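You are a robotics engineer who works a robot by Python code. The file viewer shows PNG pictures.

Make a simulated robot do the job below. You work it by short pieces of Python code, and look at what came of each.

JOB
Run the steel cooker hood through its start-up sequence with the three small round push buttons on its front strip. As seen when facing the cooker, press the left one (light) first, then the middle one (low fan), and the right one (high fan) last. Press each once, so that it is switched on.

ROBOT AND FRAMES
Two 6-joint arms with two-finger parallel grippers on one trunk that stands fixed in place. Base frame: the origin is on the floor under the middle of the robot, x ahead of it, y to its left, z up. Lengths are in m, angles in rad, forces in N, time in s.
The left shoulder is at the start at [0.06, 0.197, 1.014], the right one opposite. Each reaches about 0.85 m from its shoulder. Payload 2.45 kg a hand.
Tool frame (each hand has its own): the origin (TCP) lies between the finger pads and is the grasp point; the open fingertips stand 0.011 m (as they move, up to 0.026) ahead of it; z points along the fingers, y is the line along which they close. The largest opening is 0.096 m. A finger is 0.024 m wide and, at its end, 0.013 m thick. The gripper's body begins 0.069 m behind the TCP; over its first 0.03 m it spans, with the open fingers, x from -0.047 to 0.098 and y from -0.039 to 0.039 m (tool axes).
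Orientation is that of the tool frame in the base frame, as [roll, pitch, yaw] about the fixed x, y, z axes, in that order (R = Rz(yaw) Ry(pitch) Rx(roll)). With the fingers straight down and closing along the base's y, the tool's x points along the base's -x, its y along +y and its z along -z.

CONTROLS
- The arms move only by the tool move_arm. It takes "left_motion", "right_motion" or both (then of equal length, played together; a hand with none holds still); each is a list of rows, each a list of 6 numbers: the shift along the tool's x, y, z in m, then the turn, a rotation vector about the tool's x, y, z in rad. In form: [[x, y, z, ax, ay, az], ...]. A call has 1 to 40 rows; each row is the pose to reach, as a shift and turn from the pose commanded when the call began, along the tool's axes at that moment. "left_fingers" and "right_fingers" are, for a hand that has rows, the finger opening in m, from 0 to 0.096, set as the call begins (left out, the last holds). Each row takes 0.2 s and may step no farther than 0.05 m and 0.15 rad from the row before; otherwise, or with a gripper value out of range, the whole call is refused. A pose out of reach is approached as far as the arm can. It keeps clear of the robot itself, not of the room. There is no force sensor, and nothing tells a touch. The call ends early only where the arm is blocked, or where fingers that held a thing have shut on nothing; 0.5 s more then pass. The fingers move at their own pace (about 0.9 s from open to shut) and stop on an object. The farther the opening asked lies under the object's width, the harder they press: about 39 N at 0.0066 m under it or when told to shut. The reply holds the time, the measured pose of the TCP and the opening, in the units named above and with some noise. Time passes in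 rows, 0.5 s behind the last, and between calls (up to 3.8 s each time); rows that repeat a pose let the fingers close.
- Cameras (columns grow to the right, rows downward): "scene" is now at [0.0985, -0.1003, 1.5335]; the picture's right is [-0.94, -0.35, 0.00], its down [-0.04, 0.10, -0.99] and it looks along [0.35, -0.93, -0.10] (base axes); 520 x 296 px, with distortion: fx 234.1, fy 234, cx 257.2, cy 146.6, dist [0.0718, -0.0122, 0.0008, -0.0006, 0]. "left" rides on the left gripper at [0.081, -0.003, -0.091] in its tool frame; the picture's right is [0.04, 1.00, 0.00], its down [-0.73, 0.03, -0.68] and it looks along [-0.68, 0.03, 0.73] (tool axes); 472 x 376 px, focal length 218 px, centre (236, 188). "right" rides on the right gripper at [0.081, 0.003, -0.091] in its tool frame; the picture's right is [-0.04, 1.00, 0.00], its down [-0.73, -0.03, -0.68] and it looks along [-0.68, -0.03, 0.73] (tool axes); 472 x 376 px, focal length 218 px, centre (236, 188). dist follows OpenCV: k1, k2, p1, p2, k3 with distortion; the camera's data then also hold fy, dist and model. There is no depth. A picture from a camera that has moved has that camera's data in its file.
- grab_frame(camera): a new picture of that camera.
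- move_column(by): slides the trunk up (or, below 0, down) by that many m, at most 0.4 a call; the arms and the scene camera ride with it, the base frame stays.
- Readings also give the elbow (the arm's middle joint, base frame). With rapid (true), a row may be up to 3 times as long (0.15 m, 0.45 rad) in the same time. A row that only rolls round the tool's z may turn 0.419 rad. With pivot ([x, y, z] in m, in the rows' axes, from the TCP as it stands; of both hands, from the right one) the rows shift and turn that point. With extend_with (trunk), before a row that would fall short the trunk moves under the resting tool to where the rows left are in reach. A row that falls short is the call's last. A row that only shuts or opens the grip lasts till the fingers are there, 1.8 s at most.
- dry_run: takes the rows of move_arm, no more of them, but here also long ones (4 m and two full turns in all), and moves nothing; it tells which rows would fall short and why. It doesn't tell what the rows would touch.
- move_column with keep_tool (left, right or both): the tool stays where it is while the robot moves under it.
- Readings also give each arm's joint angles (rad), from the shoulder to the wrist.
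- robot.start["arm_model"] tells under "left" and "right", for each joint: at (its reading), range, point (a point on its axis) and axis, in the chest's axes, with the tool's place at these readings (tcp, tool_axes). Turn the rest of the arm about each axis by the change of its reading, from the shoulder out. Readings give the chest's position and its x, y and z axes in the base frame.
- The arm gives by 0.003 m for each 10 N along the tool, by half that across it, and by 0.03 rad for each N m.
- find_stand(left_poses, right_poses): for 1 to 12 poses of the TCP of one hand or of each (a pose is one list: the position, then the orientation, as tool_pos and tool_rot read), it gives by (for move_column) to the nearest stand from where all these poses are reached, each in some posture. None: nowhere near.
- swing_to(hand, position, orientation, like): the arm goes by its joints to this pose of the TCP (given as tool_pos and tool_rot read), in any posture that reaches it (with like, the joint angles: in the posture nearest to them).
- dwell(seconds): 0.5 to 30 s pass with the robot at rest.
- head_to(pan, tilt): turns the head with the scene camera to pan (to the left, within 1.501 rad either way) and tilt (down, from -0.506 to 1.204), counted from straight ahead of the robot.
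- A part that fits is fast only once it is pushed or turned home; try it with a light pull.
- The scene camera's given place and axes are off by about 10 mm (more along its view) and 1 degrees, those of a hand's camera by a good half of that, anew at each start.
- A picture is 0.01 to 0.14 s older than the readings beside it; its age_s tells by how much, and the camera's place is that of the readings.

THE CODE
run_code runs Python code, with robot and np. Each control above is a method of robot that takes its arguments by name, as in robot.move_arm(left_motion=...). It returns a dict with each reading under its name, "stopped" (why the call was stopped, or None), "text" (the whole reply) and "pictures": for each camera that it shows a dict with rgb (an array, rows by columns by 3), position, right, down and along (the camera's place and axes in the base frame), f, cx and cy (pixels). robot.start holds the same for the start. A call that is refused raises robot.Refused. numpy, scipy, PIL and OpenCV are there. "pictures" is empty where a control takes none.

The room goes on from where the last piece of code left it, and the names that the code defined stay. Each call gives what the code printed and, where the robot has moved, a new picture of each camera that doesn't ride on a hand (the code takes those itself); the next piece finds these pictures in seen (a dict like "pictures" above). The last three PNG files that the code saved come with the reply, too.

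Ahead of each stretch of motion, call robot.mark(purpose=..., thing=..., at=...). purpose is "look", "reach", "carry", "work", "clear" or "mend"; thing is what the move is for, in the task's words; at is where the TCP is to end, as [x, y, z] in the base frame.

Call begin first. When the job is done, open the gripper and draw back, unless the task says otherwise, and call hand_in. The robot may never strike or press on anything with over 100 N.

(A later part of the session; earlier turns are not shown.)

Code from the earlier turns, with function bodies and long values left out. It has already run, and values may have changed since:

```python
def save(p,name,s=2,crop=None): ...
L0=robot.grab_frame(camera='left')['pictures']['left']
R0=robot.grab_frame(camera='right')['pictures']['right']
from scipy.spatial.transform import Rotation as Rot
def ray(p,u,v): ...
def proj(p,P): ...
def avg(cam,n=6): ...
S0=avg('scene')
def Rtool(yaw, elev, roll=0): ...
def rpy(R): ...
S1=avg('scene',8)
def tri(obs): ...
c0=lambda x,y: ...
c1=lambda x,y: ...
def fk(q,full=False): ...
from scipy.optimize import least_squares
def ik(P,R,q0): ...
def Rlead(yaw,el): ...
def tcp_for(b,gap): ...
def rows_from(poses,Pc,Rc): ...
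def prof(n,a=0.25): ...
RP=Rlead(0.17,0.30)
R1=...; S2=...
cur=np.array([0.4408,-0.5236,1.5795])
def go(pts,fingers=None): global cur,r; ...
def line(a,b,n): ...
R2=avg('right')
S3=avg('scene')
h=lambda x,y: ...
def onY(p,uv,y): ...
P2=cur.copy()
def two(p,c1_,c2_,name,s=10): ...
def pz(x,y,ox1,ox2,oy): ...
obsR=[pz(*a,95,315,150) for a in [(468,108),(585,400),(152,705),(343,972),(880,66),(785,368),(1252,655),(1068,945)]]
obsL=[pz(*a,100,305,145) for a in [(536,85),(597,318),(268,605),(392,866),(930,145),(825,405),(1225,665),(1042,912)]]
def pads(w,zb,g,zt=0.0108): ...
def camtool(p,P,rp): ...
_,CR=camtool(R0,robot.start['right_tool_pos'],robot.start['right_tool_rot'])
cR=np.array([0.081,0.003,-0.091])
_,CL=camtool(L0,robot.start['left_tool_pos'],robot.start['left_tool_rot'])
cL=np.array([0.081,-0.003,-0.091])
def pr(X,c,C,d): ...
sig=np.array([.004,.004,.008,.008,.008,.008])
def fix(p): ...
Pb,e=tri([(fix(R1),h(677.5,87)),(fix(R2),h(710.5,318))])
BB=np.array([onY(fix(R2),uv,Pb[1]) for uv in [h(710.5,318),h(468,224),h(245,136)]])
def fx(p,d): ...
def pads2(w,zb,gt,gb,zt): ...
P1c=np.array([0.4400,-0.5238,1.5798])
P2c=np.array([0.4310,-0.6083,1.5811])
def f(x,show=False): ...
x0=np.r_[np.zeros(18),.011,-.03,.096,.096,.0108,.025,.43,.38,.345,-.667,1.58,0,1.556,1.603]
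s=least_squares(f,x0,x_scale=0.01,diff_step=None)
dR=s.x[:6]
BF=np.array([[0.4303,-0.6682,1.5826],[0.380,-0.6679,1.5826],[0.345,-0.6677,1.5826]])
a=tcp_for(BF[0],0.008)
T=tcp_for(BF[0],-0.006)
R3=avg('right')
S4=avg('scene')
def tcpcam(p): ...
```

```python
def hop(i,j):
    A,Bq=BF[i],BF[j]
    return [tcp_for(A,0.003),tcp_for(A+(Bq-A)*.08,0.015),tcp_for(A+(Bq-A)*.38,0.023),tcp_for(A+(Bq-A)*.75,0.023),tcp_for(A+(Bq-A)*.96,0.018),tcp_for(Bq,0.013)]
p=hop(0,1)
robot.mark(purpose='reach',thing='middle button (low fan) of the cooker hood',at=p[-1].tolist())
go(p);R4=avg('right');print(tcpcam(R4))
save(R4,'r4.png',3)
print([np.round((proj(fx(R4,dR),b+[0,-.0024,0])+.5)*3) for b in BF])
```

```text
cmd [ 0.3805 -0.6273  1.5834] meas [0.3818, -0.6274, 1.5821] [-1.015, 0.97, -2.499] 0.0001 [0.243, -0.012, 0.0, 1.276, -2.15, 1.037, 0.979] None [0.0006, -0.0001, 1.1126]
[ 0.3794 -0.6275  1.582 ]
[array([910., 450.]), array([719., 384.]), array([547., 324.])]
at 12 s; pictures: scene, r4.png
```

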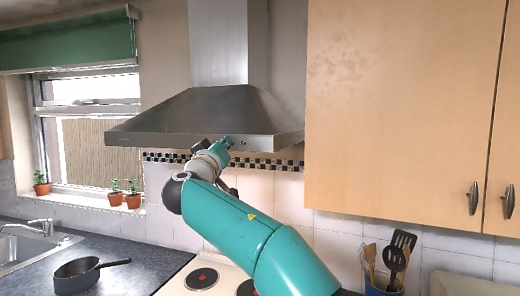

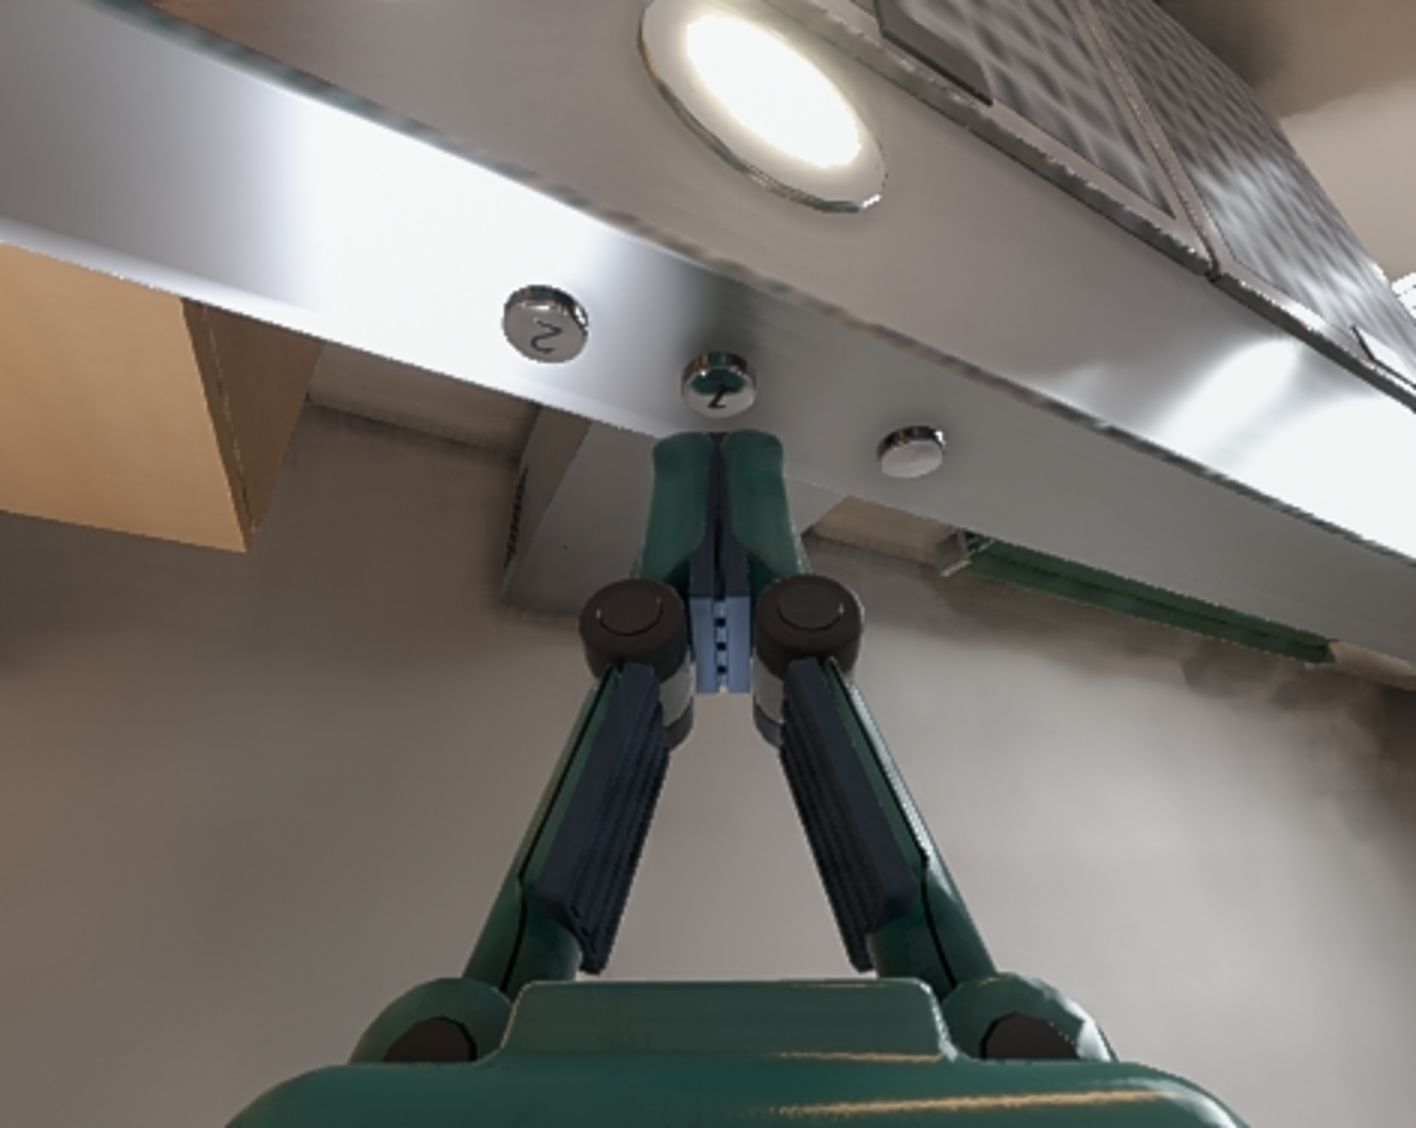

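```python
p=[tcp_for(BF[1],g) for g in(0.008,0.003,-0.001,-0.004,-0.0058)]
robot.mark(purpose='work',thing='middle button (low fan) of the cooker hood',at=p[-1].tolist())
go(p);R5=avg('right');S5=avg('scene');print(tcpcam(R5))
save(R5,'r5.png',3);save(R5,'r5a.png',12,(200,110,280,180))
```

```text
cmd [ 0.3805 -0.6461  1.5834] meas [0.3809, -0.6399, 1.5828] [-1.017, 0.97, -2.501] 0.0001 [0.286, 0.009, 0.0, 1.232, -2.135, 0.99, 0.979] None [0.0013, 0.0022, 1.1128]
[ 0.381  -0.6398  1.582 ]
at 13 s; pictures: scene, r5.png, r5a.png
```

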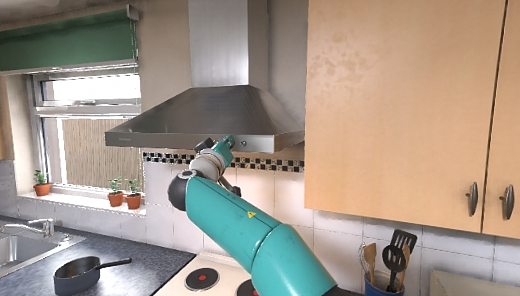

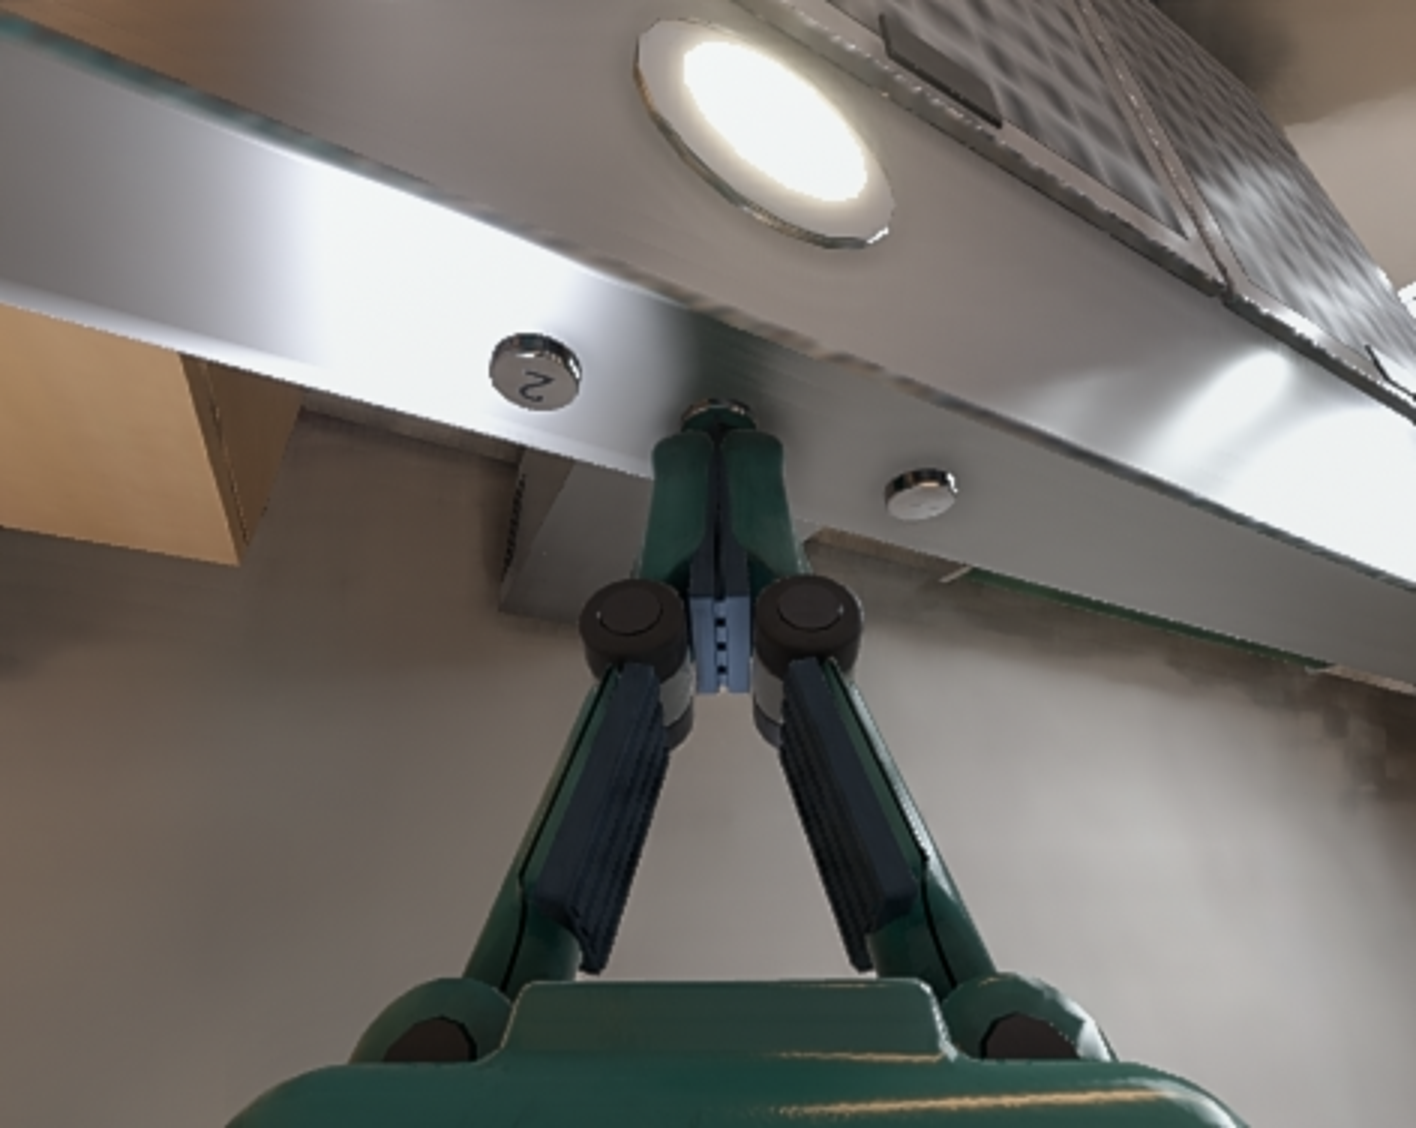

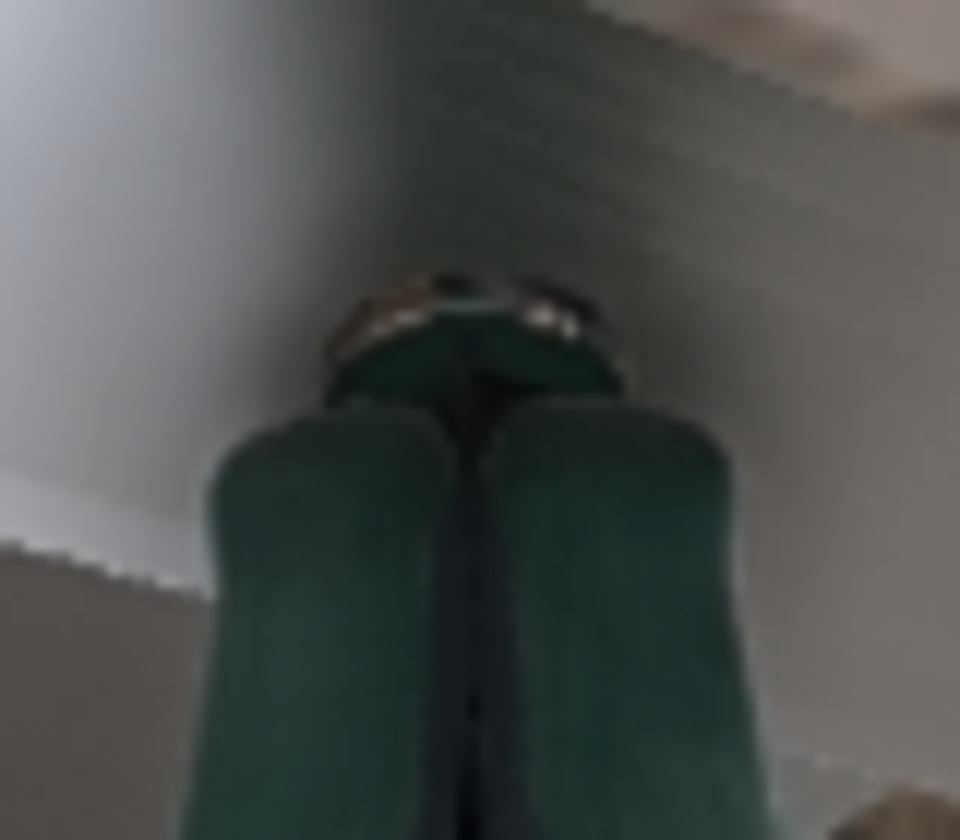

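```python
p=hop(1,2)
robot.mark(purpose='reach',thing='right button (high fan) of the cooker hood',at=p[-1].tolist())
go(p);R6=avg('right');print(tcpcam(R6))
p=[tcp_for(BF[2],g) for g in(0.008,0.003,-0.001,-0.004,-0.006)]
robot.mark(purpose='work',thing='right button (high fan) of the cooker hood',at=p[-1].tolist())
go(p);R7=avg('right');print(tcpcam(R7))
save(R6,'r6.png',2);save(R7,'r7.png',3);save(R7,'r7a.png',12,(200,110,280,180))
```

```text
cmd [ 0.3455 -0.6271  1.5834] meas [0.3459, -0.6275, 1.583] [-1.017, 0.97, -2.501] 0.0001 [0.272, -0.113, 0.0, 1.382, -2.152, 1.016, 1.002] None [0.0016, -0.0, 1.1124]
[ 0.3461 -0.6267  1.5816]
cmd [ 0.3455 -0.6461  1.5834] meas [0.3464, -0.64, 1.5842] [-1.02, 0.97, -2.502] 0.0001 [0.325, -0.093, 0.0, 1.34, -2.138, 0.962, 1.011] None [0.001, 0.0023, 1.1126]
[ 0.3453 -0.6401  1.5833]
at 15 s; pictures: scene, r6.png, r7.png, r7a.png
```

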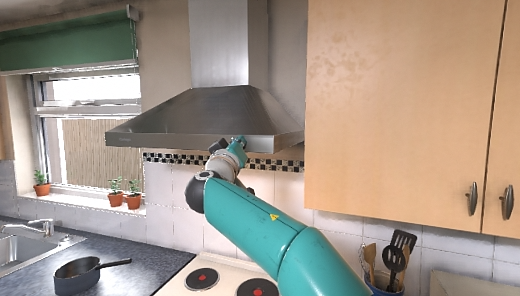

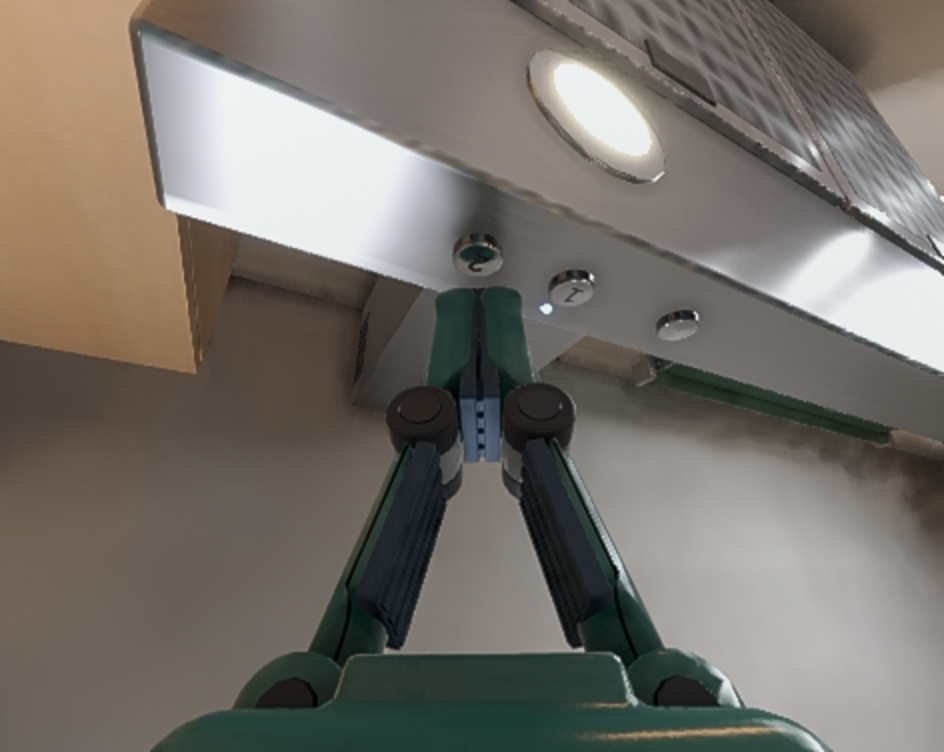

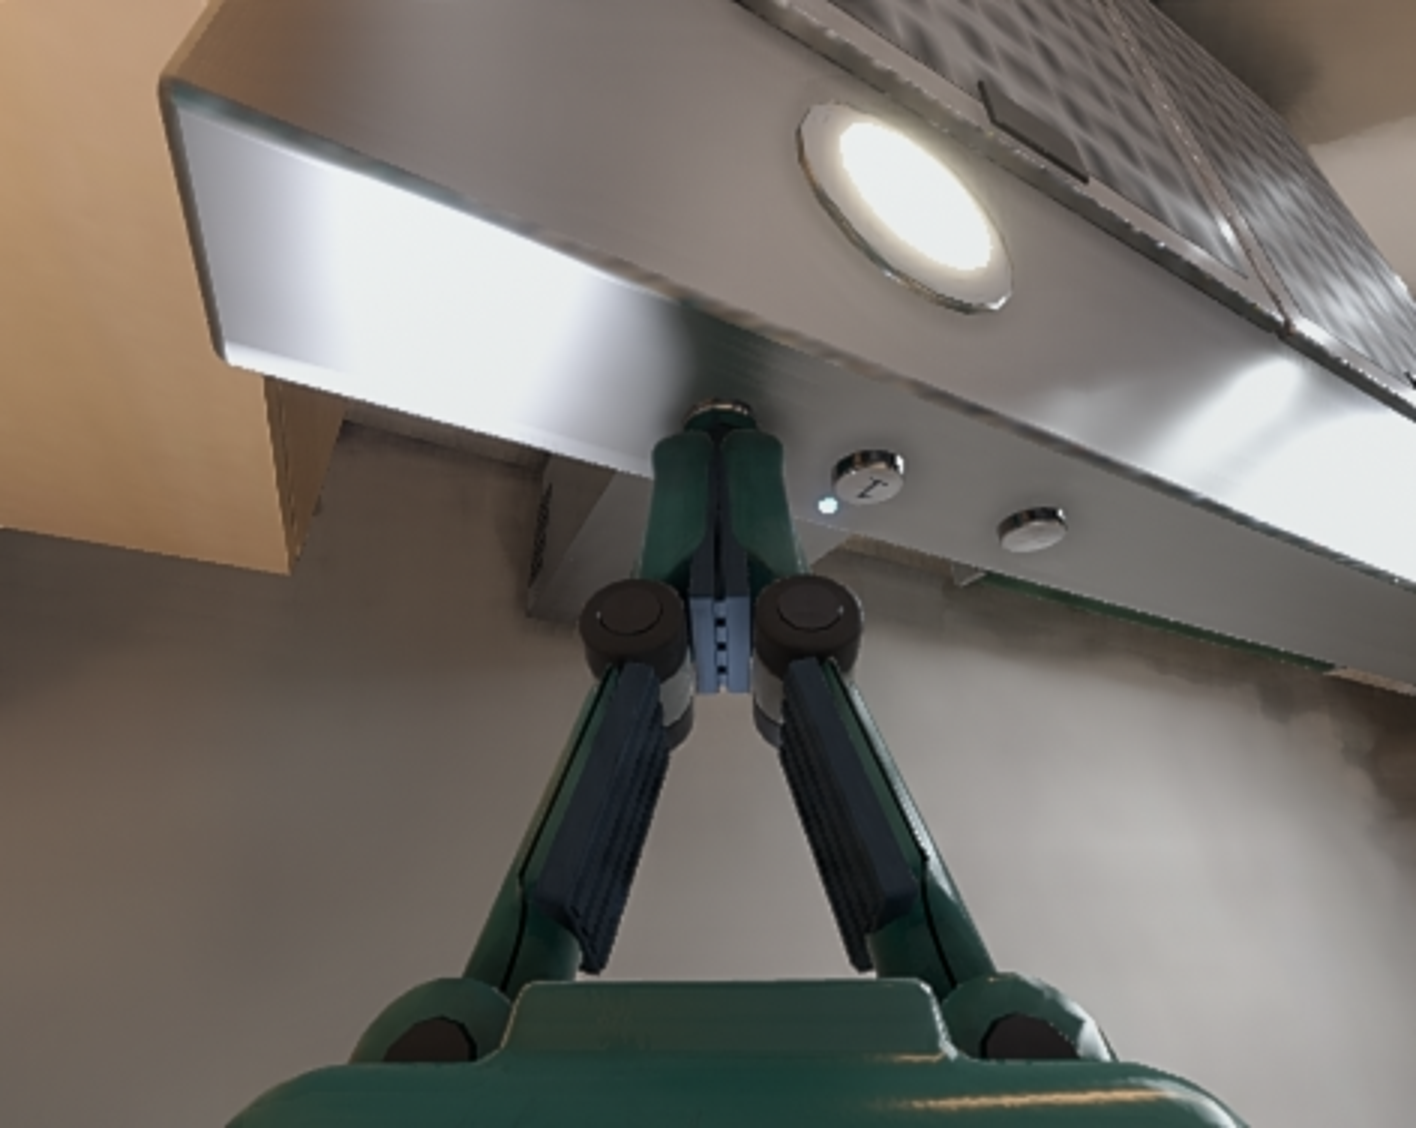

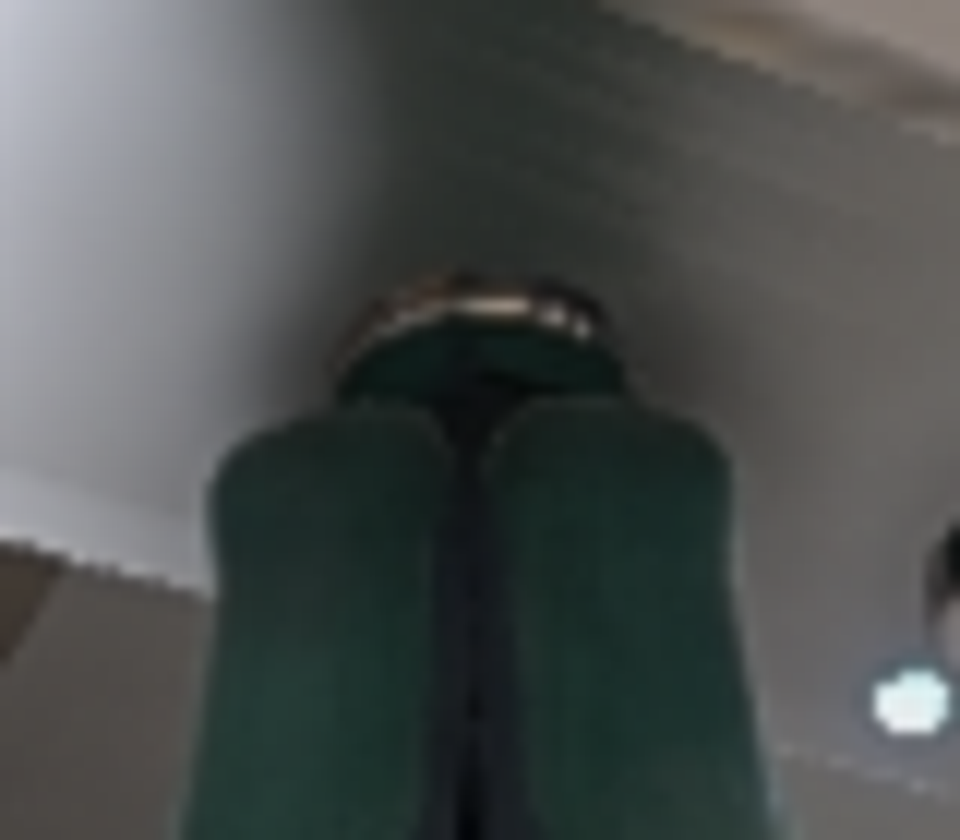

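```python
E=tcp_for(BF[2],0.16)+[0.02,0,-0.05]
robot.mark(purpose='clear',thing='right button (high fan) of the cooker hood',at=E.tolist())
go([tcp_for(BF[2],g) for g in(0.004,0.02,0.045)]);R8=avg('right')
go(line(cur,E,6),fingers=0.096);R9=avg('right');S9=avg('scene')
save(R8,'r8.png',3);save(S9,'s9.png',3);save(S9,'s9a.png',16,(190,122,280,162))
```

```text
cmd [ 0.3455 -0.5951  1.5834] meas [0.3452, -0.5955, 1.5841] [-1.018, 0.97, -2.501] 0.0001 [0.155, -0.148, 0.0, 1.454, -2.168, 1.129, 0.963] None [-0.0007, -0.0006, 1.1118]
cmd [ 0.3655 -0.4801  1.5334] meas [0.3647, -0.4798, 1.5345] [-1.018, 0.976, -2.497] 0.0958 [-0.194, -0.147, 0.0, 1.758, -2.213, 1.587, 1.016] None [-0.0007, -0.0004, 1.1118]
at 18 s; pictures: scene, r8.png, s9.png, s9a.png
```

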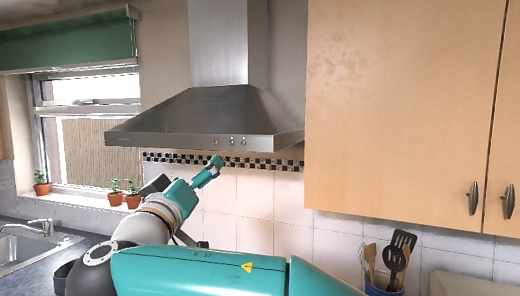

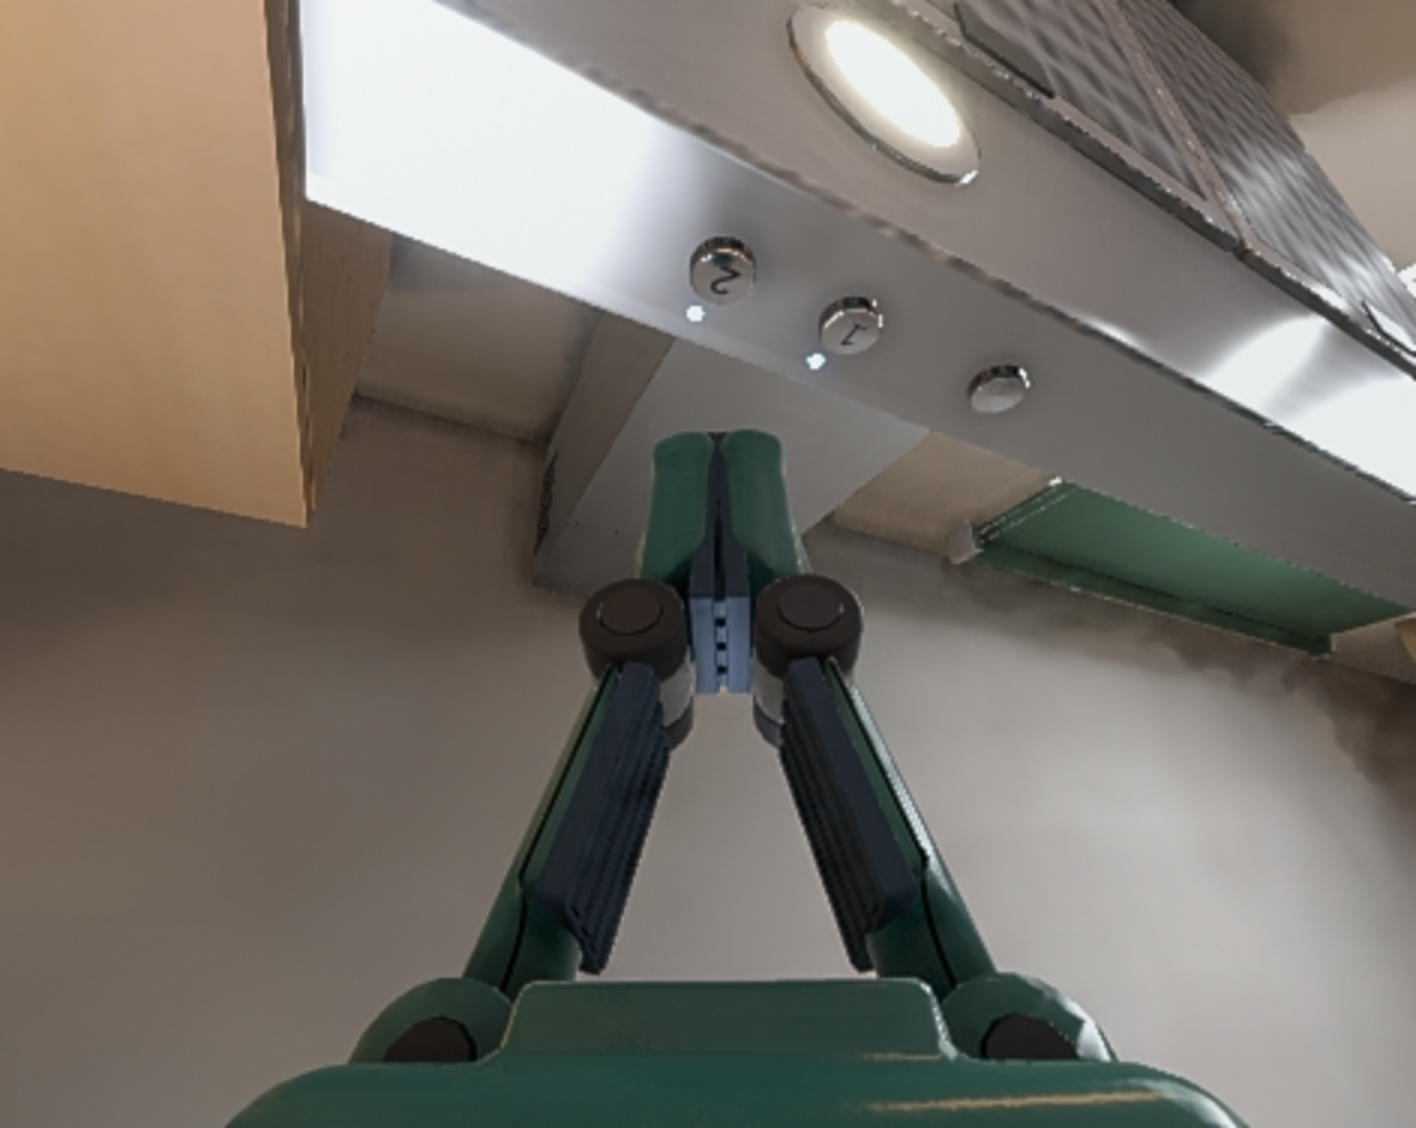

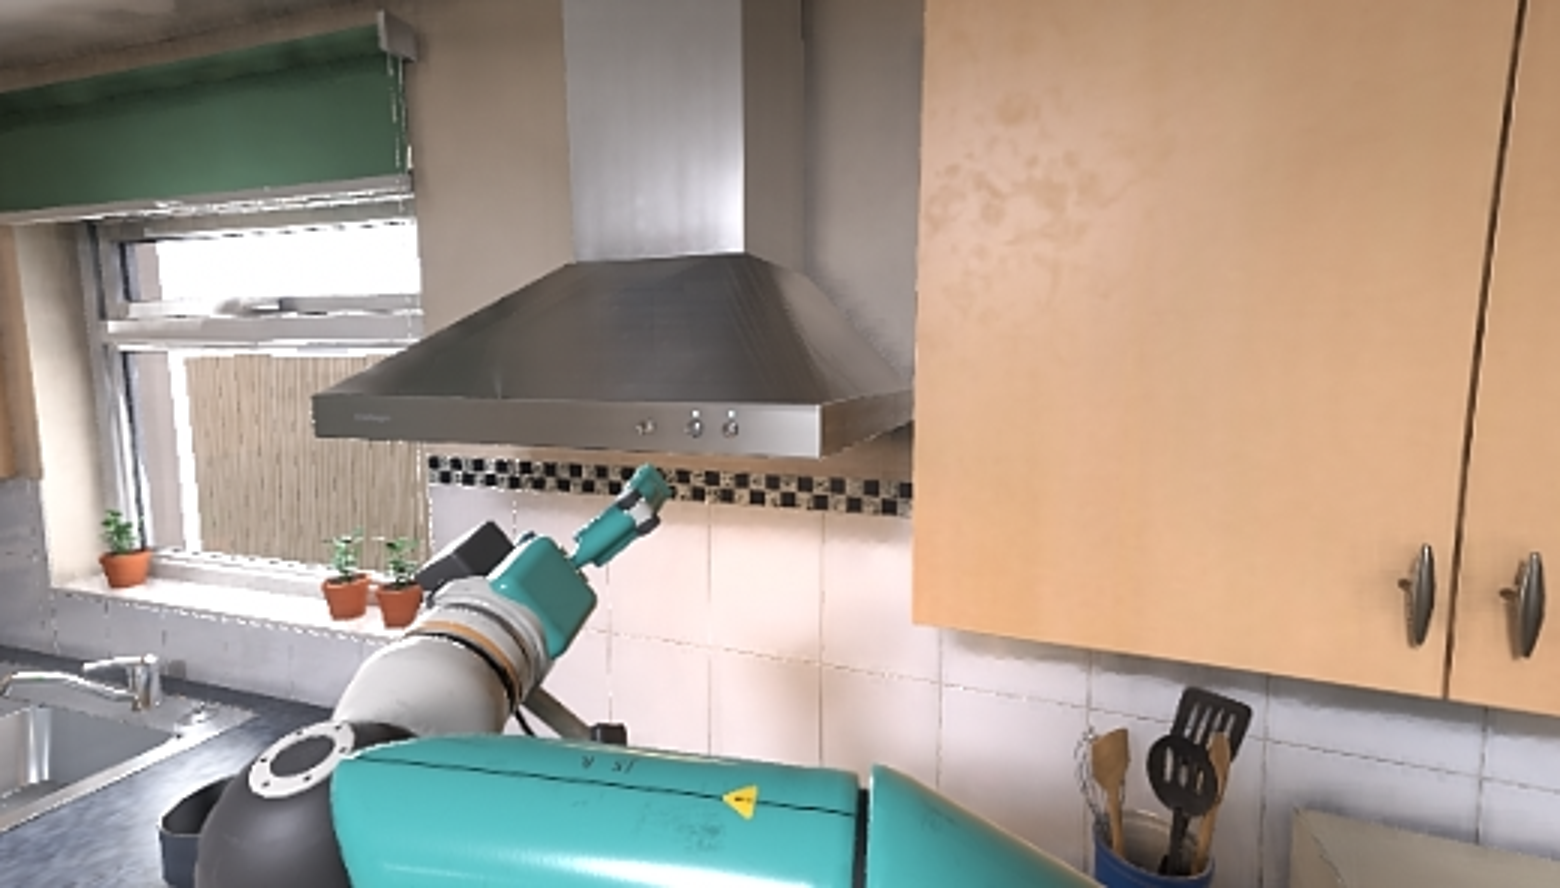

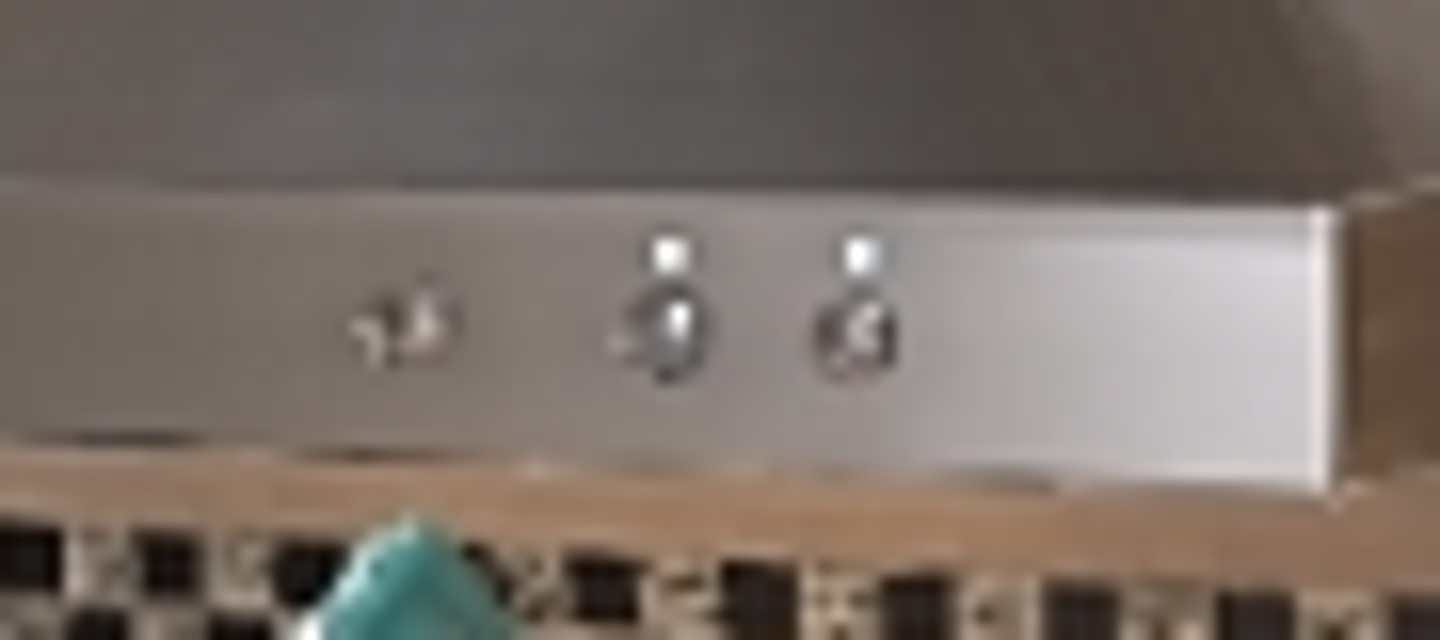

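Request:
hand_in()

```text
Handed in.
```

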